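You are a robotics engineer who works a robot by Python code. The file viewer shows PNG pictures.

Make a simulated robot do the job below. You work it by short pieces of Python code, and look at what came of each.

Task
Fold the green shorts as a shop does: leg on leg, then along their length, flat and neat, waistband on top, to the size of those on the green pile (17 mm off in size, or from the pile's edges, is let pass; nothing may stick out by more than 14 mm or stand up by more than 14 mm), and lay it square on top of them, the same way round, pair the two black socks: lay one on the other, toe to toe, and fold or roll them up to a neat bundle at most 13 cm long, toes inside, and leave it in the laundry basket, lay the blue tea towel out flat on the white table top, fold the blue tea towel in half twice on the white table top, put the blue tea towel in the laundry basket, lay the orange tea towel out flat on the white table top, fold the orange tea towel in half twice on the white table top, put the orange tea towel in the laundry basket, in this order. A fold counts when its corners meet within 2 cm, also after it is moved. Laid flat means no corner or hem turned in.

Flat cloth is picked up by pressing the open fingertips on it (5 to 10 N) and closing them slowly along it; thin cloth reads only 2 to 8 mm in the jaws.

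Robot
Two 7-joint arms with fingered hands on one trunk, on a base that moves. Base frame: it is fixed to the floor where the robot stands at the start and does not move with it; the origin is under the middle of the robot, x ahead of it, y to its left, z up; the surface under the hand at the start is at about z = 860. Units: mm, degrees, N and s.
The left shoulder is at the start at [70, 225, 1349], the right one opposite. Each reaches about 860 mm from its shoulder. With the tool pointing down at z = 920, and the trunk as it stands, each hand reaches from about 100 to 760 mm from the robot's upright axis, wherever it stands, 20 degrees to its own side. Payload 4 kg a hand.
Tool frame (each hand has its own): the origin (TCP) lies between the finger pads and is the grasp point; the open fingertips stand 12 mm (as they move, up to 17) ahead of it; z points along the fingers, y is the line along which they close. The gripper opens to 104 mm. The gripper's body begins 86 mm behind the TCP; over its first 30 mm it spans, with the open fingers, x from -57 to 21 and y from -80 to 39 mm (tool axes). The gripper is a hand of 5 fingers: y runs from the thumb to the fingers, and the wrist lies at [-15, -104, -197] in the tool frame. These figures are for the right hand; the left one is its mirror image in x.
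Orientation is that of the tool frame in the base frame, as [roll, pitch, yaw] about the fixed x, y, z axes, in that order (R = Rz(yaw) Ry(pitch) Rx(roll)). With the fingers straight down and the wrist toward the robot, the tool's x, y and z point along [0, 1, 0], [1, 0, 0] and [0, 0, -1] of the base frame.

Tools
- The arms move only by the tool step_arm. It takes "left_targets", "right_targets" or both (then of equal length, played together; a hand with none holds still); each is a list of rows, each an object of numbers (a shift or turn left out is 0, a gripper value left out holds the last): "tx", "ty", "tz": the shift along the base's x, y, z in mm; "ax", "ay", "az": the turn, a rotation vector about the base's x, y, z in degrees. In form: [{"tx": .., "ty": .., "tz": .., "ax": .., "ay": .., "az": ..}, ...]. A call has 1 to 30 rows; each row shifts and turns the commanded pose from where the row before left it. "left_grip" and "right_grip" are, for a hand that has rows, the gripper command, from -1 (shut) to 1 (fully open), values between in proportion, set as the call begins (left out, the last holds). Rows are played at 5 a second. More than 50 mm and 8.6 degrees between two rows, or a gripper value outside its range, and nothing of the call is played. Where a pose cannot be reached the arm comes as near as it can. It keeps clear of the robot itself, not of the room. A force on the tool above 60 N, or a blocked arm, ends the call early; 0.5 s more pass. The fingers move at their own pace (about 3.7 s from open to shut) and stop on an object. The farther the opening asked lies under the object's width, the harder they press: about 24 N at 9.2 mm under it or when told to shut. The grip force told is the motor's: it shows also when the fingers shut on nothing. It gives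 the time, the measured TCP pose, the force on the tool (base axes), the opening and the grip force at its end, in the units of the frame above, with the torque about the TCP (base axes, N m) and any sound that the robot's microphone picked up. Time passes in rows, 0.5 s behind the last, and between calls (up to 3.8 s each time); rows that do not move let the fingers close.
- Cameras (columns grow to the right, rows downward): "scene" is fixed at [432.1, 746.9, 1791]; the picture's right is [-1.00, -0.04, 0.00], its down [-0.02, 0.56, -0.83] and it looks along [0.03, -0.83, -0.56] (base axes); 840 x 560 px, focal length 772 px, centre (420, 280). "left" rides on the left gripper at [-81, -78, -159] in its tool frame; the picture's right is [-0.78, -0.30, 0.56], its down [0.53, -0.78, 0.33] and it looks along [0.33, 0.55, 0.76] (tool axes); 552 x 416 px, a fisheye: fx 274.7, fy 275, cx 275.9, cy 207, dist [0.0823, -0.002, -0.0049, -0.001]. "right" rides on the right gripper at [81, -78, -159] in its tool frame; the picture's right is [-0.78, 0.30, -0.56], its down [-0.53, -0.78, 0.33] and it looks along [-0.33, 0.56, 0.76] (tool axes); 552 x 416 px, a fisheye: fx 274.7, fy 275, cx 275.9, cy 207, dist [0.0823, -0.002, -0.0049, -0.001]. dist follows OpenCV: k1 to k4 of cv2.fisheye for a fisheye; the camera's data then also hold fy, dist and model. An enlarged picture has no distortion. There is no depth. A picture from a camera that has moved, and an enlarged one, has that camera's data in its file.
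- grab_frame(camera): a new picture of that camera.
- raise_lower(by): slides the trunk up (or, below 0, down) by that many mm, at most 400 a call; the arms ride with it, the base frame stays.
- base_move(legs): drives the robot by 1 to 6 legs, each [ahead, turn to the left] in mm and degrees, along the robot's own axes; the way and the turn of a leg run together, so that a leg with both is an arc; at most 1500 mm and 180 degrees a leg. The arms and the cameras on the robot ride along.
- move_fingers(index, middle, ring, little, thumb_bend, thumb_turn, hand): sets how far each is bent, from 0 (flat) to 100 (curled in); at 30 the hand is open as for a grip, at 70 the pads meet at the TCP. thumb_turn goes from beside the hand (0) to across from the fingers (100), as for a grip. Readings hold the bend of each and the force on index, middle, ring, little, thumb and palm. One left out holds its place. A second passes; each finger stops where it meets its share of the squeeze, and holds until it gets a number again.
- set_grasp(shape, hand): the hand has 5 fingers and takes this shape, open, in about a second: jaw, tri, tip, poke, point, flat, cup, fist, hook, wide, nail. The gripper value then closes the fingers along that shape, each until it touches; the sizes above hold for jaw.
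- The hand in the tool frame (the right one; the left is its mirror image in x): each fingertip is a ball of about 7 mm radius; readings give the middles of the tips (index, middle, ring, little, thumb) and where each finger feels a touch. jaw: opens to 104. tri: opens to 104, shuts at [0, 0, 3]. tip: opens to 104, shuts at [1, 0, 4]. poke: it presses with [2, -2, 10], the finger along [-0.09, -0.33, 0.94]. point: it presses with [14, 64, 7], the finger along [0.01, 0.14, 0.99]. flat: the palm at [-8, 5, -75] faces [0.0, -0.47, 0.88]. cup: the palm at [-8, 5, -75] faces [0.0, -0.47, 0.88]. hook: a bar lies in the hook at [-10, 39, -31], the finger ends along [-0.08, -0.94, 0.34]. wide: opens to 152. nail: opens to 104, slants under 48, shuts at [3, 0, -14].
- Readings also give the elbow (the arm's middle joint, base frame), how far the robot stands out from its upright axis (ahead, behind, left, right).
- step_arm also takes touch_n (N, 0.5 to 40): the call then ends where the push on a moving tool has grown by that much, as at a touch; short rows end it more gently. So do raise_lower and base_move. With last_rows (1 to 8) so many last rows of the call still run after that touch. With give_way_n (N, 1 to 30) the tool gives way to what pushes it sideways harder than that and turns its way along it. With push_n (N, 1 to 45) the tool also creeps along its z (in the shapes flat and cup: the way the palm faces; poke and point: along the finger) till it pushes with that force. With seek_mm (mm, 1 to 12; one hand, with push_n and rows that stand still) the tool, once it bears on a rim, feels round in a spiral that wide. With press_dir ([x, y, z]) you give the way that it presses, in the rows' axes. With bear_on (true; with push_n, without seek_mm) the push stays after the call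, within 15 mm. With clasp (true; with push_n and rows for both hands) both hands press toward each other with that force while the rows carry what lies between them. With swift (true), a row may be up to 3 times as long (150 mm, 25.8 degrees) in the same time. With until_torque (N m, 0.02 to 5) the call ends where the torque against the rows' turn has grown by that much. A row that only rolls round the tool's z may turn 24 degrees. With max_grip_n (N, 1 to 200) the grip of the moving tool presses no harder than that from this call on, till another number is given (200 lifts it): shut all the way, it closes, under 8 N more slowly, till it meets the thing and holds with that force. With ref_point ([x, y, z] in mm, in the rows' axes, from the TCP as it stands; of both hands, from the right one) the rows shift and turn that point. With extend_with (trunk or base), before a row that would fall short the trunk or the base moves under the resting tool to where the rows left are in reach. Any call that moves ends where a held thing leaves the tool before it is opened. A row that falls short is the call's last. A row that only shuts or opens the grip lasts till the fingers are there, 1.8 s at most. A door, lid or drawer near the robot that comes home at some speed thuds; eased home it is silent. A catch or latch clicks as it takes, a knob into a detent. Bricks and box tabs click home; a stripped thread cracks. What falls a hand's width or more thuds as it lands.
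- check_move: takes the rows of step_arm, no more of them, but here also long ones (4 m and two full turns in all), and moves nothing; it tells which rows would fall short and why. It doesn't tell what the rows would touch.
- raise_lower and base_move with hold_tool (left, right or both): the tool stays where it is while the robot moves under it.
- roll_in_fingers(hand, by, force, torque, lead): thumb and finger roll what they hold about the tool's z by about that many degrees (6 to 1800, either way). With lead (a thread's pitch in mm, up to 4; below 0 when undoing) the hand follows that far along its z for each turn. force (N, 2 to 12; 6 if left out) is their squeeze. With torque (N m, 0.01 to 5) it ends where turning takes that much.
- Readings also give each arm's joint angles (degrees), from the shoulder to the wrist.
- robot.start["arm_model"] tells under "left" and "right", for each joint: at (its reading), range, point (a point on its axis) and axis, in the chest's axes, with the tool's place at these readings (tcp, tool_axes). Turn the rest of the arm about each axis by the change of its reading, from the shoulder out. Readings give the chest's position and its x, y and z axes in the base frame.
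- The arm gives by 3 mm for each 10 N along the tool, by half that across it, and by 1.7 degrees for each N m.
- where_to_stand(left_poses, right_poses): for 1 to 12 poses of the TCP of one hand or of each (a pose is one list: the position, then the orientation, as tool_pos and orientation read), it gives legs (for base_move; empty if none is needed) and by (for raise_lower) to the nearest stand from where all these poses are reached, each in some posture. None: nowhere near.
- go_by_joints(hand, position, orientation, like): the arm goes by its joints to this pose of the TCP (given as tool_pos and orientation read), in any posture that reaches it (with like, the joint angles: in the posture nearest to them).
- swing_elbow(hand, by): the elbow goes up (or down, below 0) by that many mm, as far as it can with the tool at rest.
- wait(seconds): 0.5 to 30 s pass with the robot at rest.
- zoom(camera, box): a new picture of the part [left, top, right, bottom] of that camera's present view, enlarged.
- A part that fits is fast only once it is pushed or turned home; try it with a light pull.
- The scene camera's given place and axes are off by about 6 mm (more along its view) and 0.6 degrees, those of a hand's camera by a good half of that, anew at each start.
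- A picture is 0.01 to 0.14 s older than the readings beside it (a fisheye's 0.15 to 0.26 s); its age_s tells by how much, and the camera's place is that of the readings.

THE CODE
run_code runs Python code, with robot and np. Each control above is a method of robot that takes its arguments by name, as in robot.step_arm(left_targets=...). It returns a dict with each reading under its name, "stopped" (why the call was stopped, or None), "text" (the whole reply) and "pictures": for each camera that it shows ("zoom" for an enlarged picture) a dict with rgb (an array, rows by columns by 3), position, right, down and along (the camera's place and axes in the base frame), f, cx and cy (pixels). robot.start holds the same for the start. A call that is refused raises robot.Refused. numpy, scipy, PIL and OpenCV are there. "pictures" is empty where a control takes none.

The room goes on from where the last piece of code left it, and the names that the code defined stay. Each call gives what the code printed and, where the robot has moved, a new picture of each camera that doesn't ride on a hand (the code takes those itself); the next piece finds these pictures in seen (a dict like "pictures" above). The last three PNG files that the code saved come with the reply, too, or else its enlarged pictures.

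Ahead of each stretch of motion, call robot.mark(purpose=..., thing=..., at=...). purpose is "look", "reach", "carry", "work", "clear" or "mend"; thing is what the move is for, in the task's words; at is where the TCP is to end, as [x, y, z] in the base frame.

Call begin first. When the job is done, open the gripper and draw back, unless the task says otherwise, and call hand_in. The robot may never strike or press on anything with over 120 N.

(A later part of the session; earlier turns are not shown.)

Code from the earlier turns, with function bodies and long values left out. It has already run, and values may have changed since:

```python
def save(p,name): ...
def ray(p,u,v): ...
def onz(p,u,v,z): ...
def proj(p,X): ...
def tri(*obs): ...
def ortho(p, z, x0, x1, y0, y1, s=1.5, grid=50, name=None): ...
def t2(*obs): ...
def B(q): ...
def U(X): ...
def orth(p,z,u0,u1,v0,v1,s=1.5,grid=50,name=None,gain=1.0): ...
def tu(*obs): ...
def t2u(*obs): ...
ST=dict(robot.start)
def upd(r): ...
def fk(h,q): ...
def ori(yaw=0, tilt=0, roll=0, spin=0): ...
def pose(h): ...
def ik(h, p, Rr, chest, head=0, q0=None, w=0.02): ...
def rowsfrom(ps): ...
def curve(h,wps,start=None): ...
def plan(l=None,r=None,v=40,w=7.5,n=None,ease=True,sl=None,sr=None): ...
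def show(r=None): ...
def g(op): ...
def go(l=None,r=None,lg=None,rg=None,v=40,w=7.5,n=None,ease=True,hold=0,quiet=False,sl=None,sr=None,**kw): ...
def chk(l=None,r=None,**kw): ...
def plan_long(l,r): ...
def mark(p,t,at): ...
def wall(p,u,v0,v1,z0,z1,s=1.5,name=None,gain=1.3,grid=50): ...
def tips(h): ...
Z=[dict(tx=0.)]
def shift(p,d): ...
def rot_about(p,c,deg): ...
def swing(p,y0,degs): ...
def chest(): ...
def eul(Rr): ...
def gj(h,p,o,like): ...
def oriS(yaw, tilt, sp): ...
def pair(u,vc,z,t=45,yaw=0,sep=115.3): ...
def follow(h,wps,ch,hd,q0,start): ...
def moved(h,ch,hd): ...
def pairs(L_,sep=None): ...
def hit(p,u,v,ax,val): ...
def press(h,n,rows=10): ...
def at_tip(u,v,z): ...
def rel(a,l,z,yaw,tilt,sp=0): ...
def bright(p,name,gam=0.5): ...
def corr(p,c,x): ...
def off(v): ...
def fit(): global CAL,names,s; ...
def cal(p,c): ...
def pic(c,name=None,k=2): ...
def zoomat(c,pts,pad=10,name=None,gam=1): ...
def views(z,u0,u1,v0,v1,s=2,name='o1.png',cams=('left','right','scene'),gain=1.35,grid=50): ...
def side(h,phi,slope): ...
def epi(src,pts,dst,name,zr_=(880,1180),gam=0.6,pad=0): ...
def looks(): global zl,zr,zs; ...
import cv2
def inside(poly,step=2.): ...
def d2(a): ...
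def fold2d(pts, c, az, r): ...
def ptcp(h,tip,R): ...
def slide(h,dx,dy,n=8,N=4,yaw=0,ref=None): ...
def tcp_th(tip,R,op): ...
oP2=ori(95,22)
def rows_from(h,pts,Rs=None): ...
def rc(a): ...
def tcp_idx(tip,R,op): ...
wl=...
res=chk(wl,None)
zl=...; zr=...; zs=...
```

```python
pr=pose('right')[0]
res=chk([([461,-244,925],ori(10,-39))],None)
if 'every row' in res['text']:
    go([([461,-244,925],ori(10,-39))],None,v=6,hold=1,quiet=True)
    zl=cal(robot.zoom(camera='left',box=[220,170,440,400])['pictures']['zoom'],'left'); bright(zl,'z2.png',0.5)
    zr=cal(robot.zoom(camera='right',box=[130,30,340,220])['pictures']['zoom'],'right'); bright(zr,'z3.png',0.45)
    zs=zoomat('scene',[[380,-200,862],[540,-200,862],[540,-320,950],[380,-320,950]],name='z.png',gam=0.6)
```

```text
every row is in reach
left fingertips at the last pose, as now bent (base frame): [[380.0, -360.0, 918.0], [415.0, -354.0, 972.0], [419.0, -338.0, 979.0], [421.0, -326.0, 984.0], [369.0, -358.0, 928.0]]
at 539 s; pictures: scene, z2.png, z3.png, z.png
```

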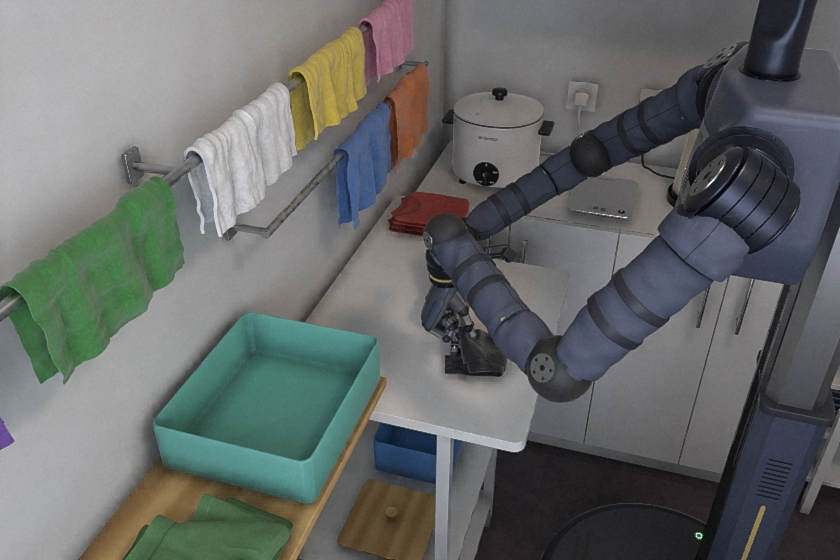

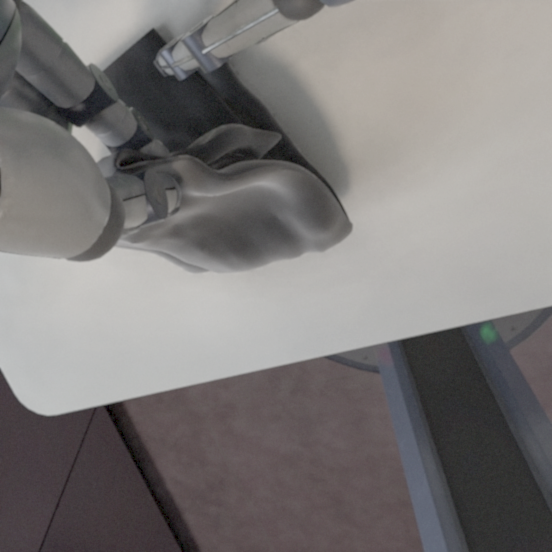

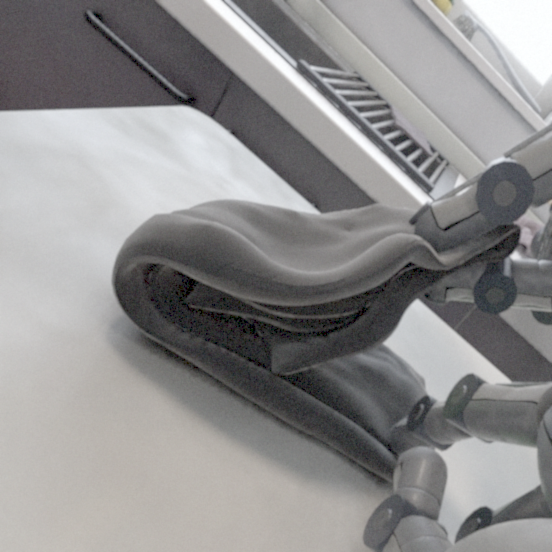

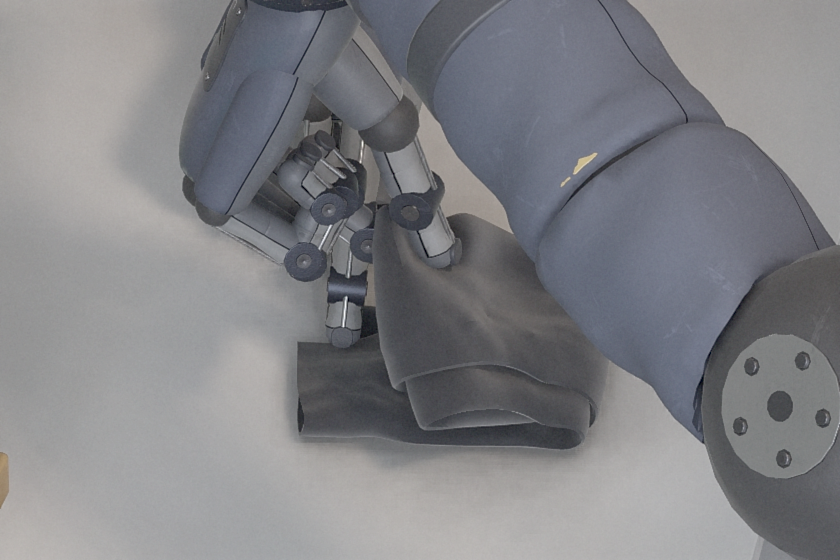

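```python
print('crease heel',tu((zl,352,229),(zr,113,280)),'instep',U(onz(zs,584,438,872)).round(),U(onz(zs,597,412,875)).round())
pr=pose('right')[0]
wr=[(pr+[2,-8,14],oP2),(pr+[0,-65,36],oP2),(pr+[-8,-75,40],oP2)]
wl=[([461,-244,925],ori(10,-39)),([468,-243,913],ori(10,-40)),([473,-242.5,899],ori(10,-40))]
res=chk(wl,wr)
if 'every row' in res['text']:
    go(wl,wr,v=11,hold=1)
    zl=cal(robot.zoom(camera='left',box=[220,170,440,400])['pictures']['zoom'],'left'); bright(zl,'z2.png',0.5)
    zr=zoomat('right',[[380,-200,862],[530,-200,930],[530,-315,862],[380,-315,900]],pad=0,name='z3.png',gam=0.45)
    zs=zoomat('scene',[[380,-200,862],[540,-200,862],[540,-320,950],[380,-320,950]],name='z.png',gam=0.6)
```

```text
crease heel (array([ 391.8, -299.9,  874.6]), [1.5, 1.5]) instep [ 388. -226.  872.] [ 386. -238.  875.]
every row is in reach
left fingertips at the last pose, as now bent (base frame): [[392.0, -361.0, 892.0], [428.0, -356.0, 946.0], [433.0, -339.0, 953.0], [435.0, -327.0, 957.0], [382.0, -359.0, 902.0]]
right fingertips at the last pose, as now bent (base frame): [[374.0, -449.0, 910.0], [381.0, -538.0, 937.0], [395.0, -545.0, 940.0], [407.0, -549.0, 944.0], [363.0, -487.0, 923.0]]
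left pos [ 472.7 -242.3  899.7] y [ 0.75  0.13 -0.64] z [-0.63 -0.11 -0.77] F [-1.4 -1.1  2.9] open 0.0 grip 19.6 ff [0.1, 0.1, 0.0, 0.0, 0.0, 0.0] q [34, 14, -46, 83, 35, -100, 54] elb [ 284.  -16. 1088.]
right pos [ 499.1 -390.1  887. ] y [-0.08  0.92  0.37] z [-0.04  0.37 -0.93] F [-0.3  1.8  1.1] open 96.0 grip 0.0 ff [0.1, 0.0, 0.1, 0.0, 0.1, 0.0] q [48, 35, -77, 69, -51, 53, 83] elb [ 289. -704. 1163.]
t 541.1 base [  16. -296.] -1.1 chest z 1348.4
at 541 s; pictures: scene, z2.png, z3.png, z.png
```

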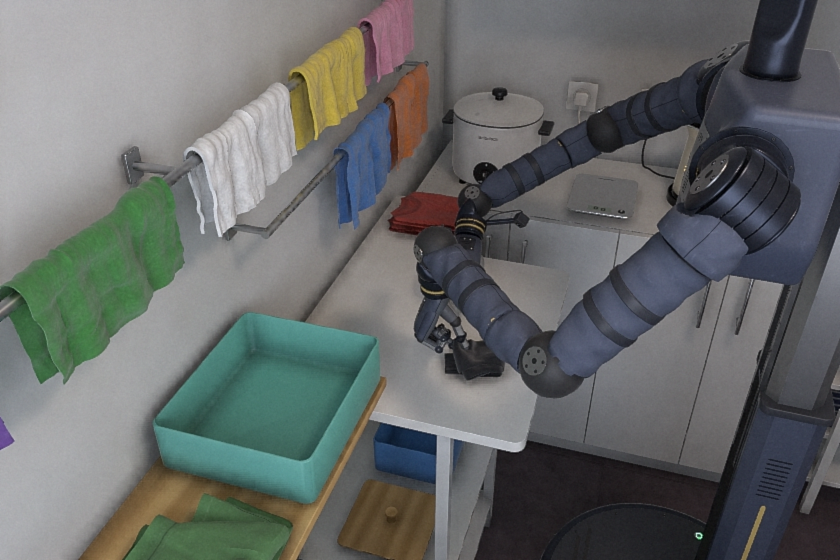

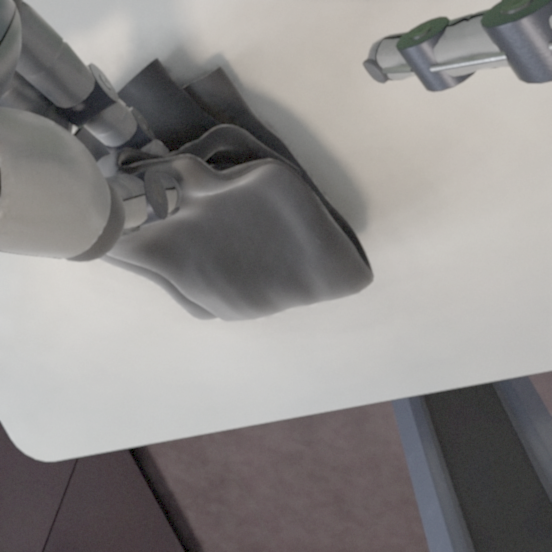

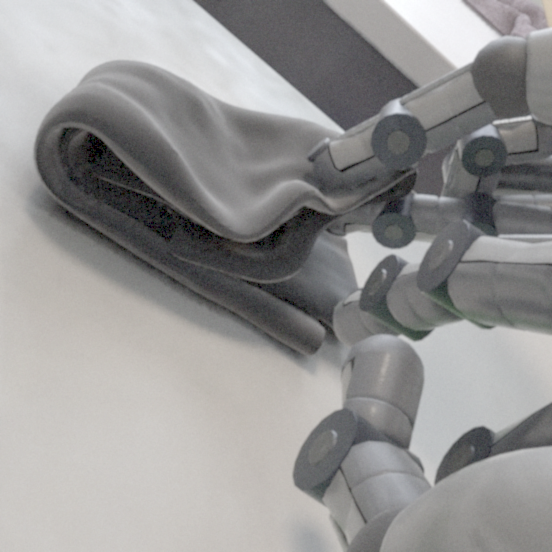

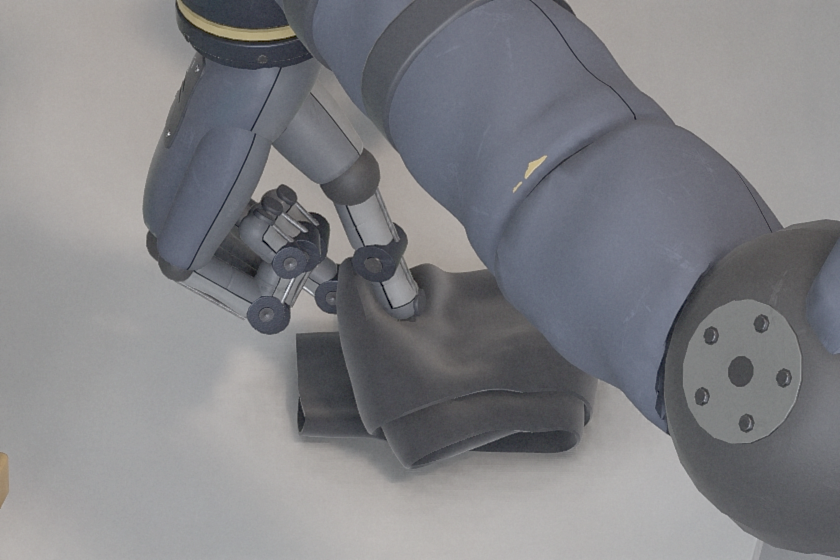

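```python
wl=[([482,-240.5,901],ori(10,-38)),([503,-235,907],ori(10,-28))]
w2=[([505,-225,935],ori(8,-15)),([490,-215,975],ori(0,-5))]
res=chk(wl+w2,None)
if 'every row' in res['text']:
    mark('clear','two black socks',[490,-215,975])
    go(wl,None,lg=g(62),n=11,ease=False,hold=1,quiet=True)
    go(w2,None,v=16,hold=1)
    zl=zoomat('left',[[380,-175,880],[530,-175,880],[530,-315,880],[380,-315,880]],pad=0,name='z2.png',gam=0.5)
    zr=zoomat('right',[[380,-200,862],[530,-200,910],[530,-315,862],[380,-315,900]],pad=0,name='z3.png',gam=0.45)
    zs=zoomat('scene',[[380,-200,862],[540,-200,862],[540,-320,920],[380,-320,920]],name='z.png',gam=0.6)
```

```text
every row is in reach
left fingertips at the last pose, as now bent (base frame): [[420.0, -341.0, 969.0], [420.0, -331.0, 1034.0], [423.0, -314.0, 1041.0], [425.0, -302.0, 1045.0], [406.0, -336.0, 971.0]]
left pos [ 489.5 -214.5  975.4] y [ 1.    0.   -0.09] z [-0.09 -0.   -1.  ] F [ 2.1 -0.8  0.7] open 61.8 grip 0.1 ff [0.1, 0.1, 0.0, 0.0, 0.0, 0.0] q [30, 27, -52, 115, 14, -92, 57] elb [ 252.   57. 1094.]
right pos [ 499.1 -389.7  886.9] y [-0.08  0.92  0.37] z [-0.04  0.37 -0.93] F [-0.3  1.9  1.1] open 96.0 grip 0.1 ff [0.0, 0.0, 0.1, 0.0, 0.0, 0.0] q [48, 35, -77, 69, -51, 54, 83] elb [ 289. -704. 1163.]
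t 545.3 base [  16. -296.] -1.1 chest z 1348.4
at 545 s; pictures: scene, z2.png, z3.png, z.png
```

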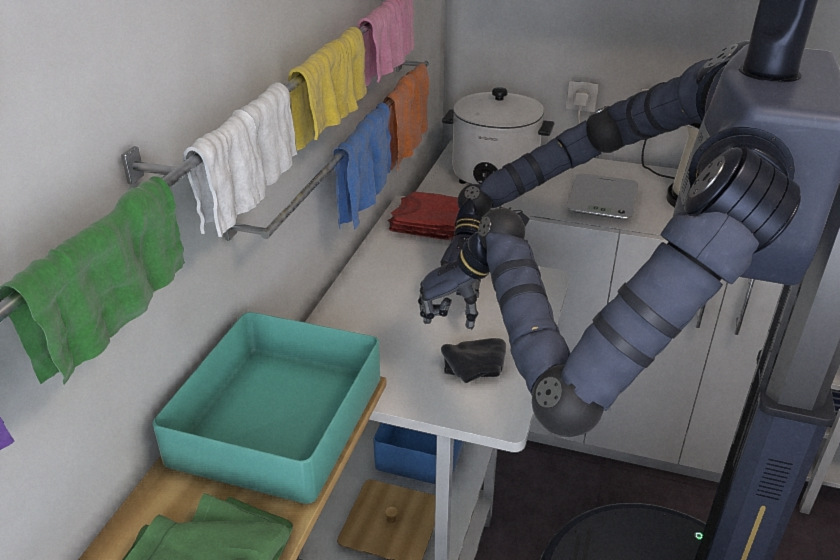

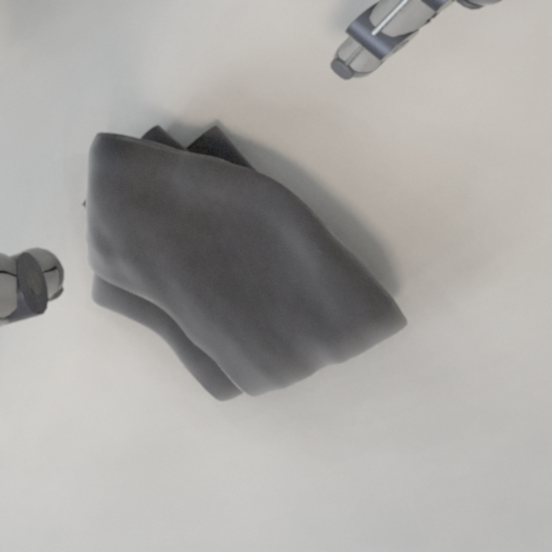

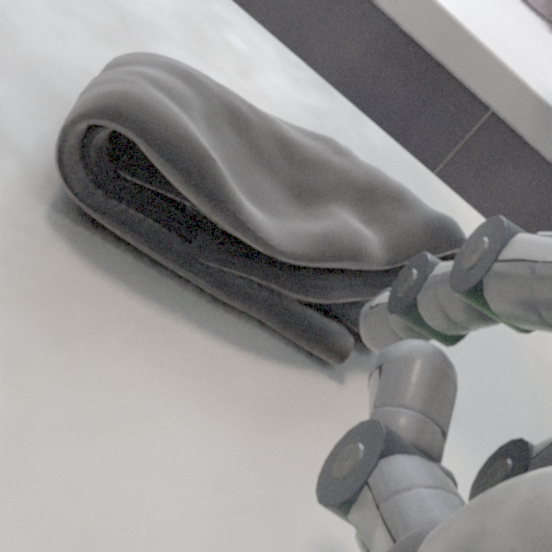

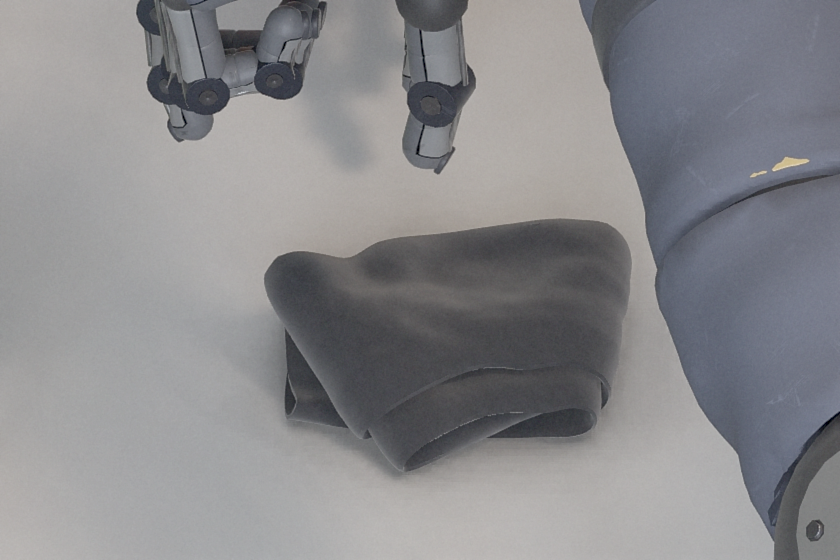

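```python
pts={}
pts['apex']=tu((zl,99,134),(zs,266,280))[0]
pts['crease heel']=tu((zl,406,323),(zr,57,160))[0]
pts['crease in up']=tu((zl,222,401),(zs,599,415))[0]
pts['crease in low']=tu((zl,250,396),(zs,611,390))[0]
pts['in apex up']=tu((zl,94,302),(zs,403,472))[0]
pts['cuffL']=tu((zl,82,203),(zs,287,419))[0]
pts['cuff upR']=U(onz(zl,159,125,868)).round(1)
pts['cuff lowR']=tu((zl,217,125),(zr,345,362))[0]
pts['heel']=U(onz(zl,285,188,878)).round(1)
for k,v in pts.items(): print(k,v)
A=np.array(list(pts.values()))[:,:2]
print(cv2.minAreaRect(A.astype(np.float32)), np.max(np.linalg.norm(A[:,None]-A[None],axis=2)))
for az in range(0,60,10): t=A@d2(az); print(az,round(t.max()-t.min()),end='; ')
```

```text
apex [ 506.9 -232.5  896.1]
crease heel [ 398.4 -295.7  871.9]
crease in up [ 392.3 -222.4  876.5]
crease in low [ 391.  -233.8  878.1]
in apex up [ 446.2 -185.3  868.6]
cuffL [ 489.7 -200.5  867. ]
cuff upR [ 505.  -254.1  868. ]
cuff lowR [ 492.8 -277.1  865.5]
heel [ 453.5 -287.1  878. ]
((448.33233642578125, -236.43687438964844), (116.94834899902344, 101.7080078125), 8.871149063110352) 131.904245572309
0 116; 10 118; 20 124; 30 127; 40 131; 50 132;
at 545 s; pictures: none, as the robot has not moved
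```

```python
oK=ori(-78,0); oB=ori(-88,-20)
wl=[([460,-230,975],ori(-45,0)),([438,-243,935],oK),([438,-243,874],oK),([445,-230,1000],oK),([520,-60,1110],ori(-80,-5)),([650,120,1110],ori(-85,-12)),([665,160,975],oB)]
res=chk(wl,None)
# basket rim from the scene and the right camera
zs=zoomat('scene',[[560,-62,1035],[800,-62,1035],[560,215,950],[800,215,950]],name='z.png',gam=0.8)
```

```text
left hand would fall short: row 7 (row 7: the arm is stretched; short by 72.0 mm and 4.0 degrees; no clear posture reaches the last pose from here; it does with the base 100.0 mm ahead and 0.0 to the left; it does with the tool turned by [16.0, -24.0, -7.0] degrees about the base axes; with extend_with the robot looks for a place from which the rows are in reach)
left fingertips at the last pose, as now bent (base frame): [[676.0, -57.0, 958.0], [689.0, -38.0, 1022.0], [705.0, -42.0, 1029.0], [716.0, -46.0, 1036.0], [693.0, 13.0, 986.0]]
at 545 s; pictures: scene, z.png
```

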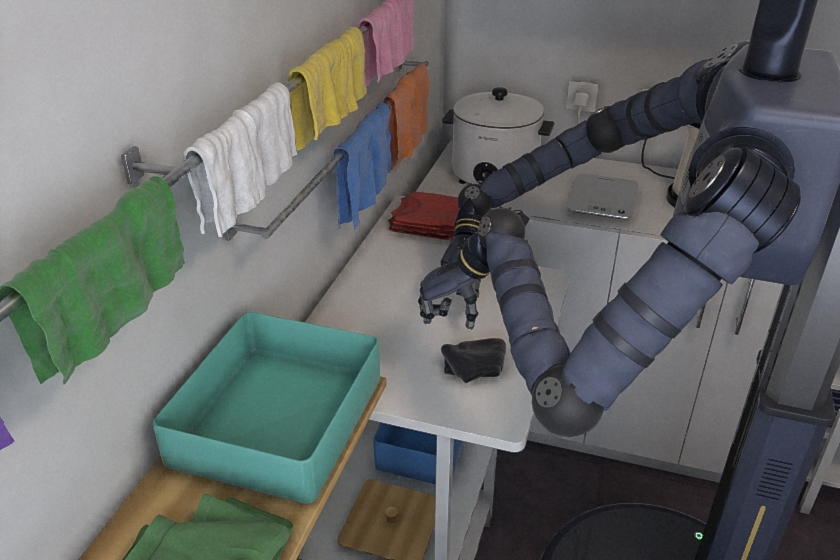

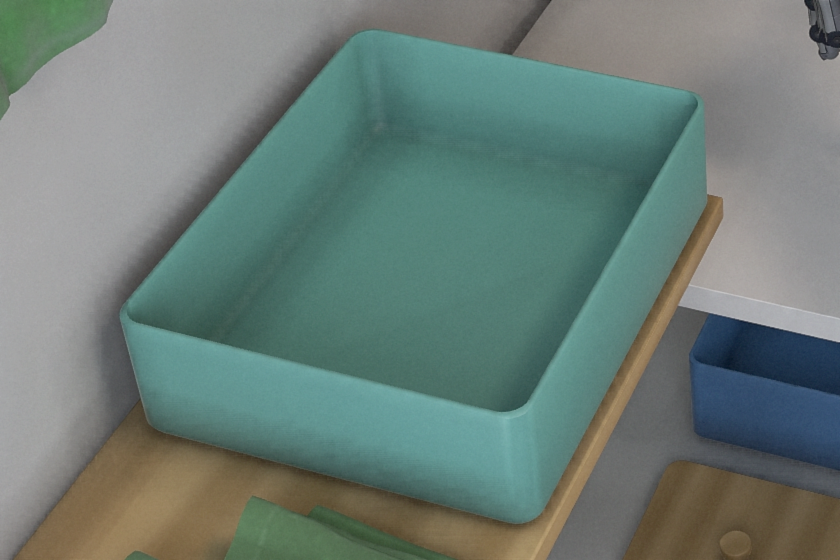

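```python
for nm,uv in dict(BL=(120,318),FL=(524,416),FR=(702,92),BR=(362,29)).items(): print(nm,U(onz(zs,*uv,1035)).round())
print('floor BR',U(onz(zs,380,127,955)).round(),'outer FL',U(onz(zs,535,523,950)).round(),'outer BL',U(onz(zs,147,428,950)).round())
oB=oriS(-84,-8,22); print(oB[:,2].round(2))
wl=[([460,-230,975],ori(-45,0)),([438,-243,935],oK),([438,-243,874],oK),([445,-230,1000],oK),([500,-60,1110],oriS(-80,0,8)),([620,120,1100],oB),([638,146,982],oB)]
res=chk(wl,None)
```

```text
BL [ 792.  212. 1035.]
FL [ 559.  210. 1035.]
FR [ 564.  -66. 1035.]
BR [ 794.  -60. 1035.]
floor BR [792. -60. 955.] outer FL [561. 207. 950.] outer BL [793. 212. 950.]
[ 0.36  0.17 -0.92]
every row is in reach
left fingertips at the last pose, as now bent (base frame): [[649.0, -67.0, 973.0], [643.0, -31.0, 1030.0], [656.0, -32.0, 1043.0], [664.0, -34.0, 1053.0], [661.0, 8.0, 985.0]]
at 545 s; pictures: scene
```

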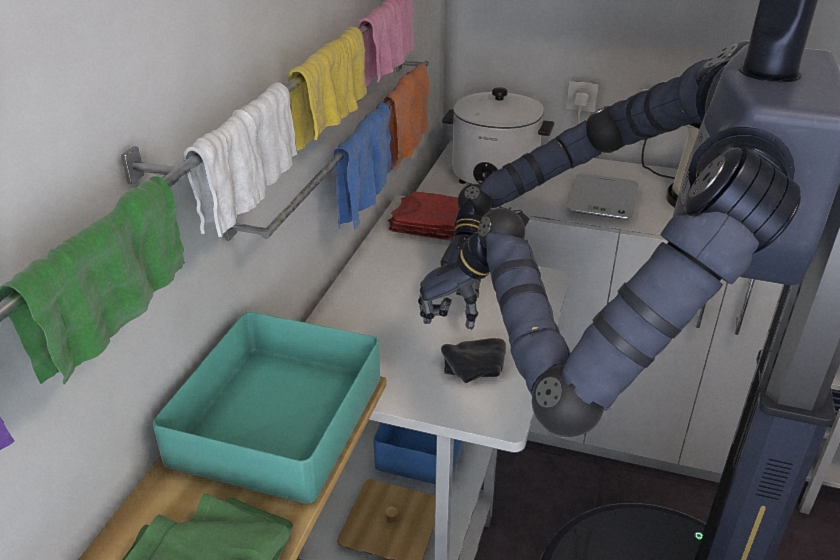

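```python
mark('reach','two black socks',[438,-243,874])
upd(robot.set_grasp(shape='wide',hand='left'))
wl=[([460,-230,975],ori(-45,0)),([438,-242,935],oK),([438,-242,895],oK)]
pr=pose('right')[0]
wr=[(pr+[0,-30,30],oP2),(pr+[5,-60,60],ori(85,25)),(pr+[5,-70,70],ori(82,25))]
res=chk(wl,wr)
if 'every row' in res['text']:
    go(wl,wr,lg=125/76-1,v=20,w=7.5,hold=1); print(tips('left'))
    pic('left','left_now.png'); pic('right','right_now.png')
    zs=zoomat('scene',[[380,-170,862],[540,-170,862],[540,-320,920],[380,-320,920]],name='z.png',gam=0.6)
```

```text
every row is in reach
left fingertips at the last pose, as now bent (base frame): [[347.0, -432.0, 910.0], [364.0, -429.0, 907.0], [381.0, -428.0, 909.0], [400.0, -423.0, 925.0], [363.0, -267.0, 909.0]]
right fingertips at the last pose, as now bent (base frame): [[373.0, -520.0, 983.0], [360.0, -610.0, 1006.0], [371.0, -620.0, 1009.0], [382.0, -626.0, 1013.0], [354.0, -556.0, 994.0]]
left pos [ 437.7 -241.6  894.8] y [ 0.21 -0.98 -0.  ] z [-0.  0. -1.] F [ 0.9 -1.3  2.4] open 125.1 grip 0.1 ff [0.0, 0.1, 0.0, 0.0, 0.0, 0.0] q [36, 39, -67, 103, 64, -50, -26] elb [ 254.  115. 1136.]
right pos [ 504.5 -459.9  957.1] y [0.13 0.9  0.42] z [ 0.06  0.42 -0.91] F [0.9 1.3 0.5] open 96.0 grip 0.0 ff [0.0, 0.0, 0.1, 0.1, 0.1, 0.1] q [46, 52, -72, 85, -46, 46, 89] elb [ 238. -778. 1203.]
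t 549.6 base [  16. -296.] -1.1 chest z 1348.7
[[ 446.5 -310.5  898.8]
 [ 463.9 -307.5  896.2]
 [ 478.8 -303.8  900.8]
 [ 493.5 -294.7  919.1]
 [ 422.7 -172.8  898.8]]
at 550 s; pictures: scene, left_now.png, right_now.png, z.png
```

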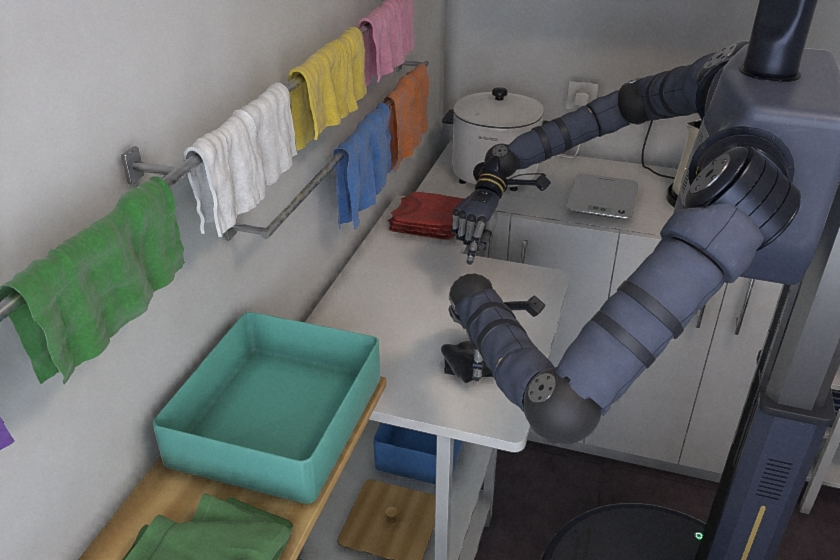

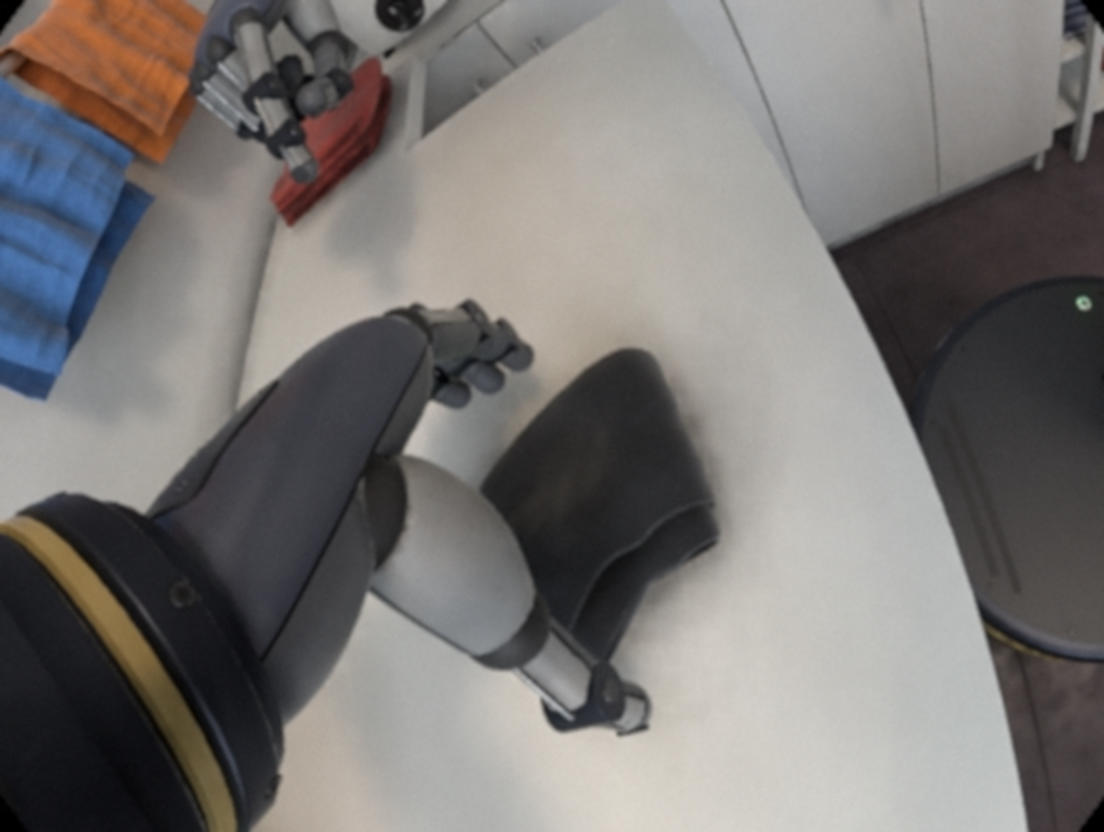

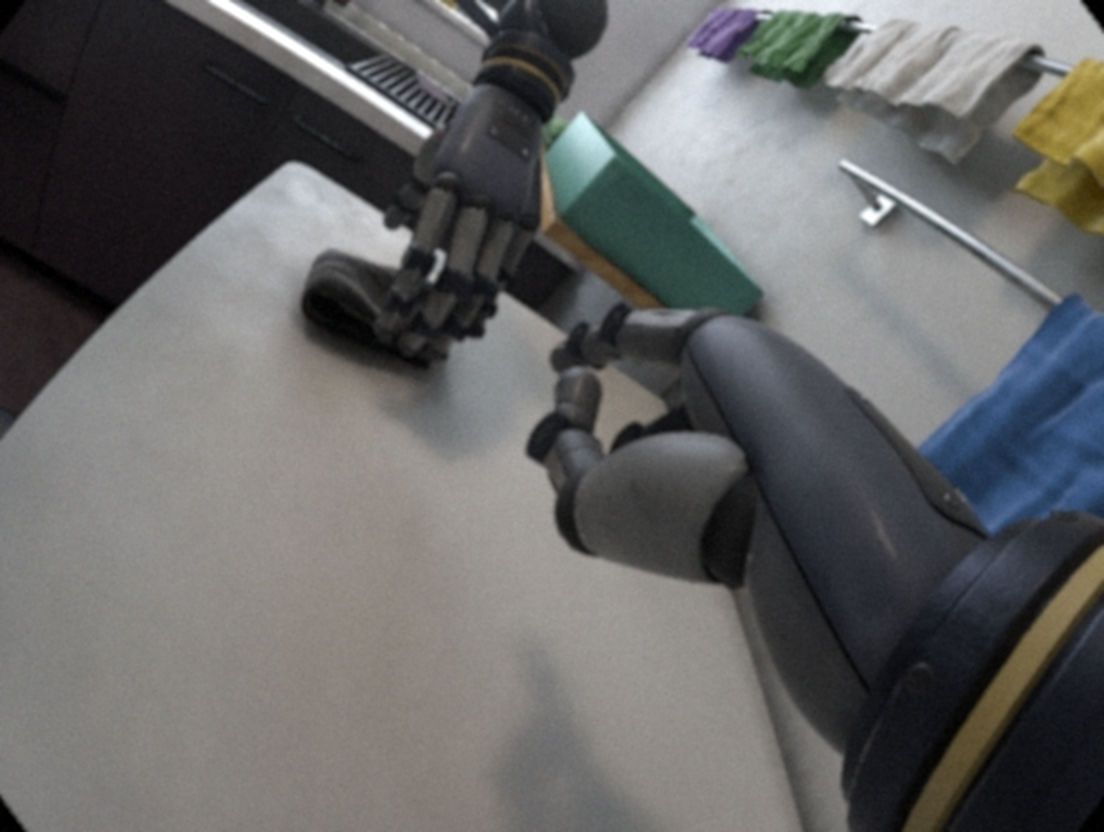

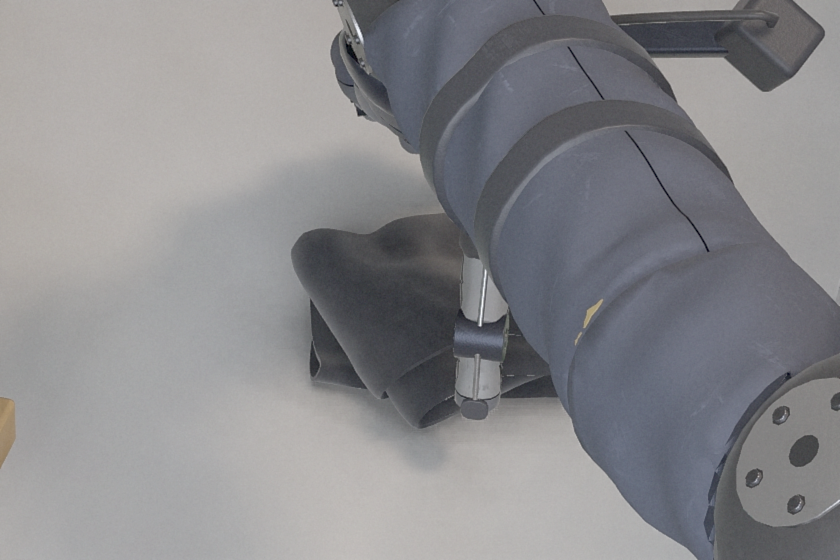

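```python
go([([444,-241,872],oK)],None,v=10,quiet=True)
r=upd(robot.step_arm(left_targets=Z*3,push_n=2.5)); print(pose('left')[0].round(1),U(ST['left_ft_force']).round(1))
r=upd(robot.step_arm(left_targets=Z*12,left_grip=46/76-1,push_n=2.5,max_grip_n=8)); show(r); print(tips('left'))
zl=cal(robot.zoom(camera='left',box=[200,150,400,380])['pictures']['zoom'],'left'); bright(zl,'z2.png',0.5)
zr=zoomat('right',[[380,-200,862],[530,-200,930],[530,-315,862],[380,-315,920]],pad=0,name='z3.png',gam=0.45)
zs=zoomat('scene',[[380,-170,862],[540,-170,862],[540,-320,920],[380,-320,920]],name='z.png',gam=0.6)
```

```text
[ 444.7 -241.5  871.2] [ 1.  -0.6  1.2]
left pos [ 443.8 -241.9  871.9] y [ 0.2  -0.98  0.  ] z [ 0. -0. -1.] F [ 1.2 -0.1  2.3] open 33.9 grip 0.9 ff [0.8, 0.0, 0.1, 0.0, 0.0, 0.0] q [35, 38, -67, 98, 65, -48, -30] elb [ 254.  108. 1129.]
right pos [ 504.4 -459.8  957. ] y [0.13 0.9  0.42] z [ 0.06  0.42 -0.91] F [0.9 1.3 0.4] open 96.0 grip 0.0 ff [0.0, 0.0, 0.0, 0.0, 0.0, 0.0] q [46, 52, -72, 85, -46, 46, 89] elb [ 238. -778. 1202.]
t 555.6 base [  16. -296.] -1.1 chest z 1348.7
[[ 442.5 -265.2  867.9]
 [ 459.4 -262.3  867.8]
 [ 473.8 -254.5  872.6]
 [ 490.8 -252.3  884.4]
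 [ 438.6 -217.6  869.6]]
at 556 s; pictures: scene, z2.png, z3.png, z.png
```

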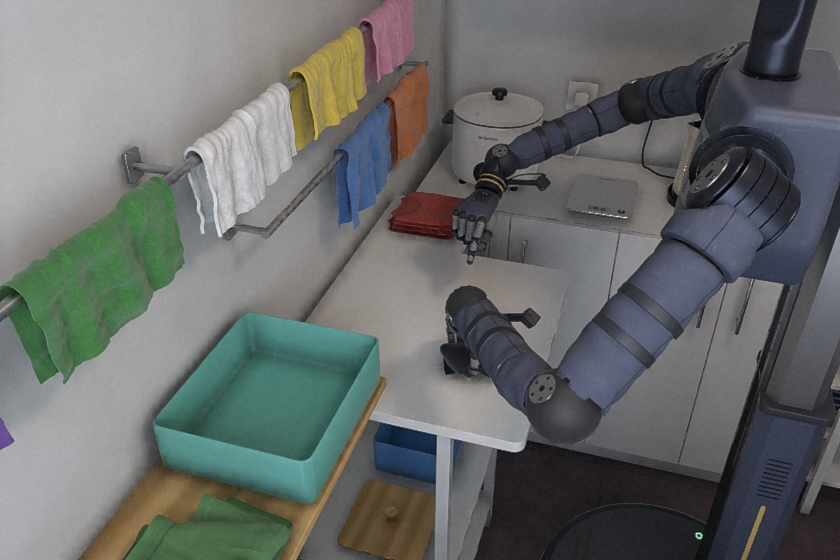

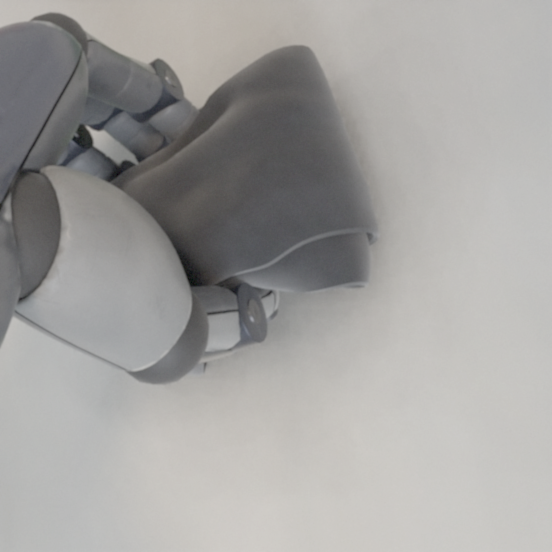

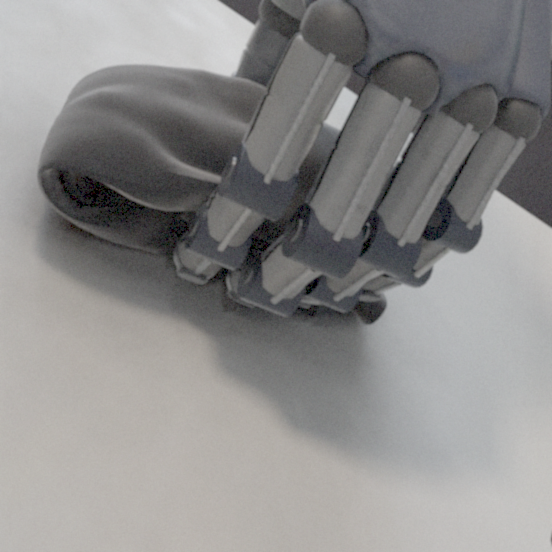

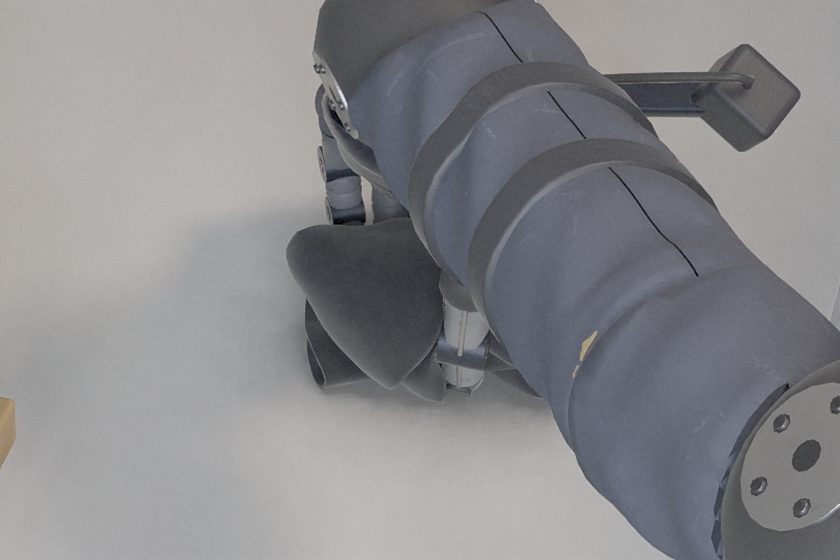

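```python
r=upd(robot.step_arm(left_targets=Z*3,left_grip=-0.52,max_grip_n=8))
mark('carry','two black socks',[638,146,982])
go([([445,-238,915],oK)],None,v=10,hold=1)
zl=cal(robot.zoom(camera='left',box=[200,150,400,380])['pictures']['zoom'],'left'); bright(zl,'z2.png',0.5)
zr=zoomat('right',[[380,-200,862],[530,-200,960],[530,-315,862],[380,-315,950]],pad=0,name='z3.png',gam=0.45)
zs=zoomat('scene',[[380,-170,862],[540,-170,862],[540,-320,950],[380,-320,950]],name='z.png',gam=0.6)
```

```text
left pos [ 445.1 -237.7  914.5] y [ 0.2  -0.98  0.  ] z [ 0. -0. -1.] F [ 0.8 -0.4  0. ] open 35.7 grip 0.1 ff [0.1, 0.1, 0.0, 0.0, 0.1, 0.0] q [37, 40, -66, 104, 66, -52, -27] elb [ 259.  120. 1144.]
right pos [ 504.5 -459.8  956.9] y [0.13 0.9  0.42] z [ 0.06  0.42 -0.91] F [0.9 1.2 0.5] open 96.0 grip 0.0 ff [0.1, 0.0, 0.0, 0.0, 0.1, 0.0] q [46, 52, -72, 85, -46, 46, 89] elb [ 238. -778. 1202.]
t 558.1 base [  16. -296.] -1.1 chest z 1348.7
at 558 s; pictures: scene, z2.png, z3.png, z.png
```

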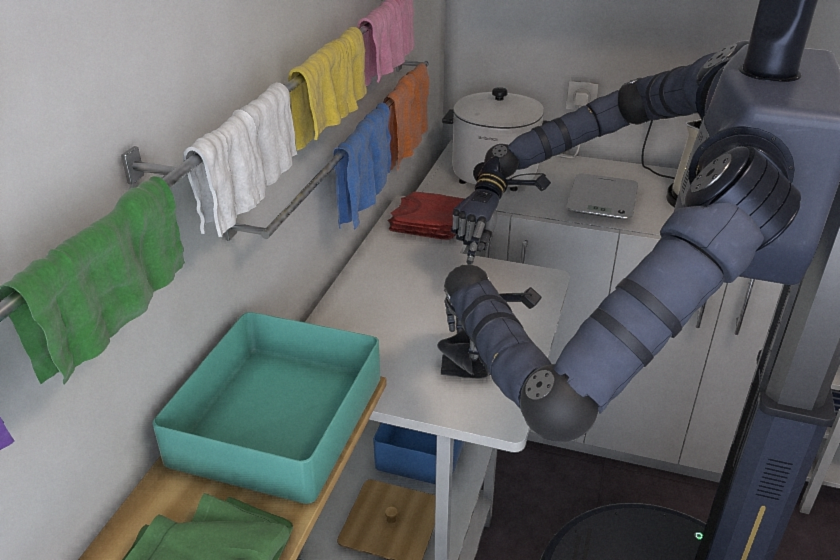

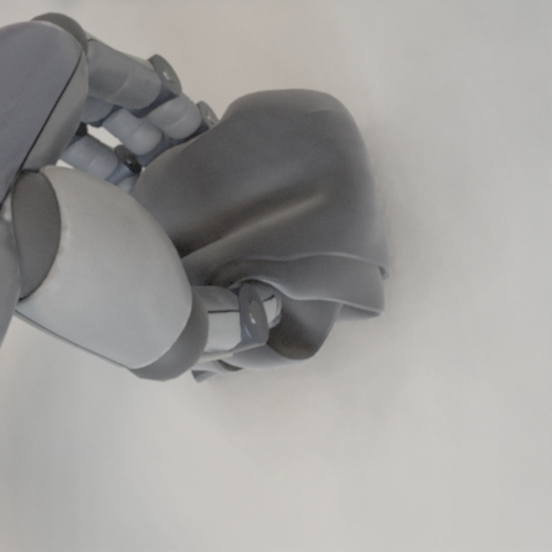

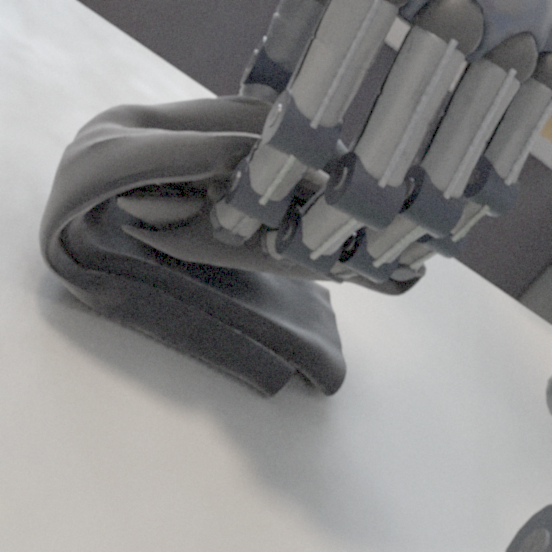

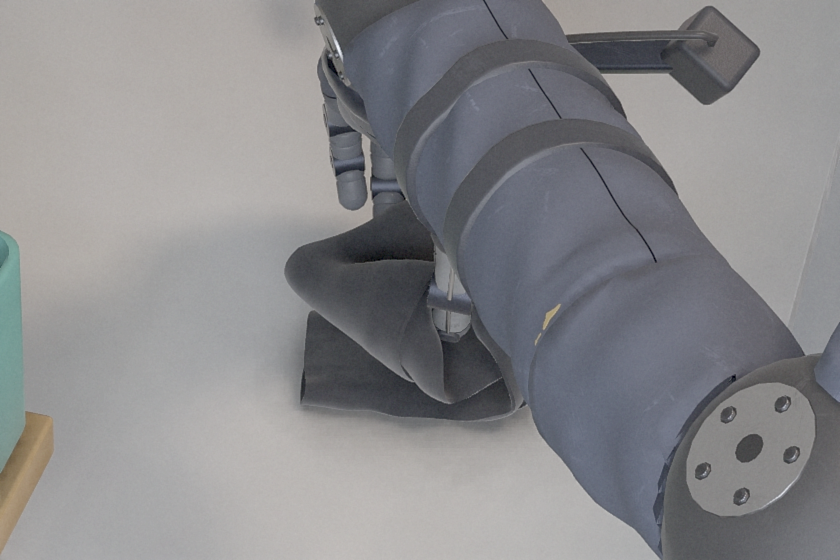

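```python
mark('mend','two black socks',[444,-241,874])
go([([443,-241,880],oK)],None,v=9,quiet=True)
go([([444,-242,884],oK)],None,lg=118/76-1,n=3,hold=12,quiet=True); show(); print(tips('left'))
zl=cal(robot.zoom(camera='left',box=[200,150,400,380])['pictures']['zoom'],'left'); bright(zl,'z2.png',0.5)
zr=zoomat('right',[[380,-200,862],[530,-200,930],[530,-315,862],[380,-315,920]],pad=0,name='z3.png',gam=0.45)
zs=zoomat('scene',[[380,-170,862],[540,-170,862],[540,-320,920],[380,-320,920]],name='z.png',gam=0.6)
```

```text
left pos [ 444.2 -242.2  883.7] y [ 0.21 -0.98 -0.  ] z [-0.  0. -1.] F [ 0.6 -0.6  0.3] open 117.1 grip 0.1 ff [0.1, 0.0, 0.2, 0.0, 0.0, 0.1] q [35, 38, -67, 100, 64, -49, -28] elb [ 256.  110. 1132.]
right pos [ 504.5 -459.7  956.9] y [0.13 0.9  0.42] z [ 0.06  0.42 -0.91] F [0.9 1.3 0.4] open 96.0 grip 0.0 ff [0.0, 0.0, 0.0, 0.0, 0.0, 0.0] q [46, 52, -72, 85, -46, 46, 89] elb [ 238. -778. 1202.]
t 562.8 base [  16. -296.] -1.1 chest z 1348.7
[[ 452.8 -308.3  884.7]
 [ 468.4 -304.4  883.2]
 [ 485.1 -301.4  886.7]
 [ 498.  -292.3  904.9]
 [ 431.3 -176.7  886.4]]
at 563 s; pictures: scene, z2.png, z3.png, z.png
```

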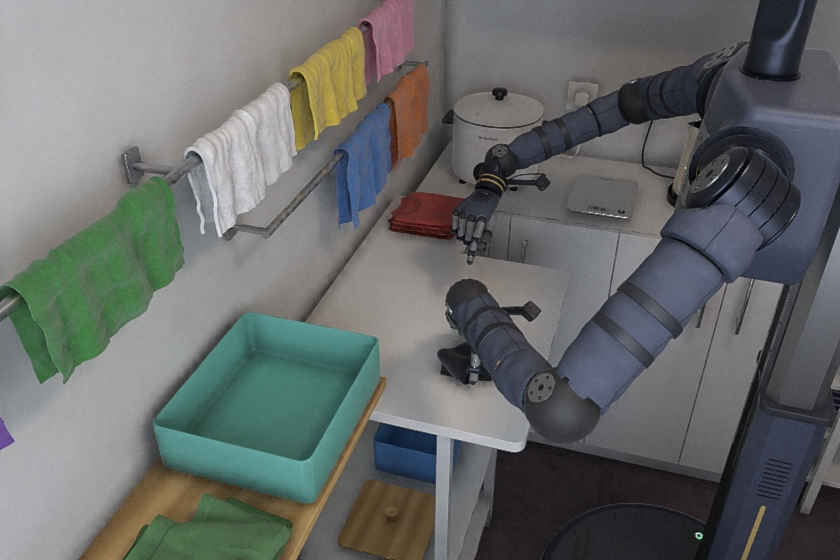

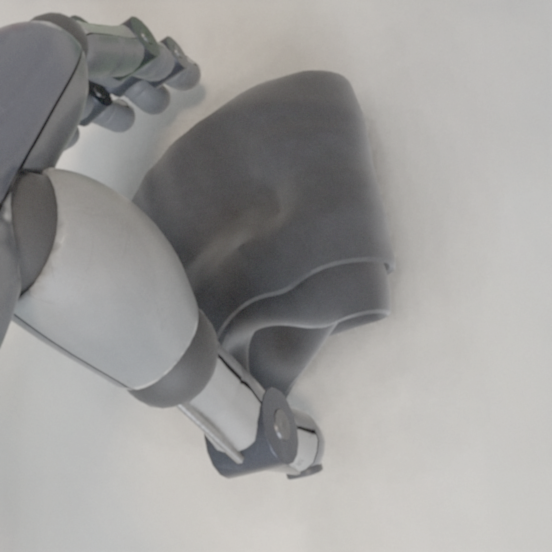

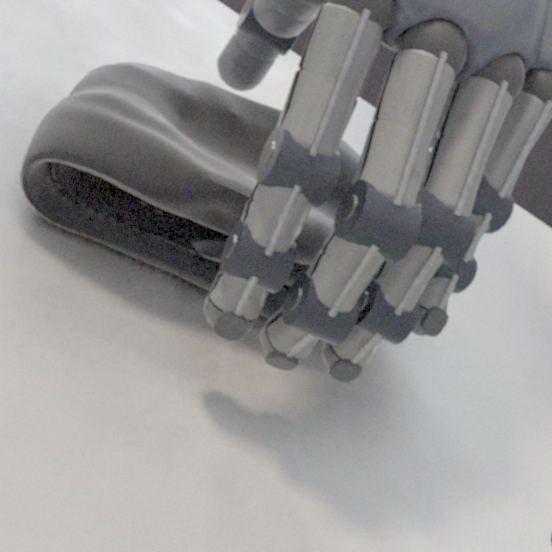

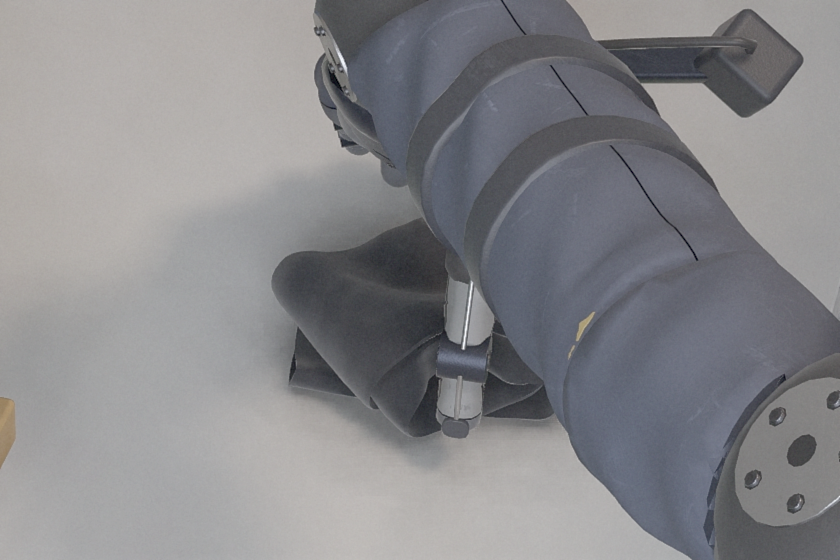

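```python
print('crease heel',tu((zl,345,78),(zr,23,178)),'crease in up',U(onz(zl,388,314,874)).round(),'low',U(onz(zl,392,266,876)).round())
print('apex',U(onz(zs,272,285,890)).round(),'cuffL',U(onz(zs,290,385,866)).round(),'in apex',U(onz(zs,415,437,868)).round())
views(874,360,560,-340,-160,s=3,name='o1.png',gain=1.8,cams=('left','scene'))
```

```text
crease heel (array([ 394.5, -284. ,  872.6]), [0.5, 0.5]) crease in up [ 400. -206.  874.] low [ 395. -218.  876.]
apex [ 511. -221.  890.] cuffL [ 497. -197.  866.] in apex [ 447. -182.  868.]
at 563 s; pictures: o1.png
```

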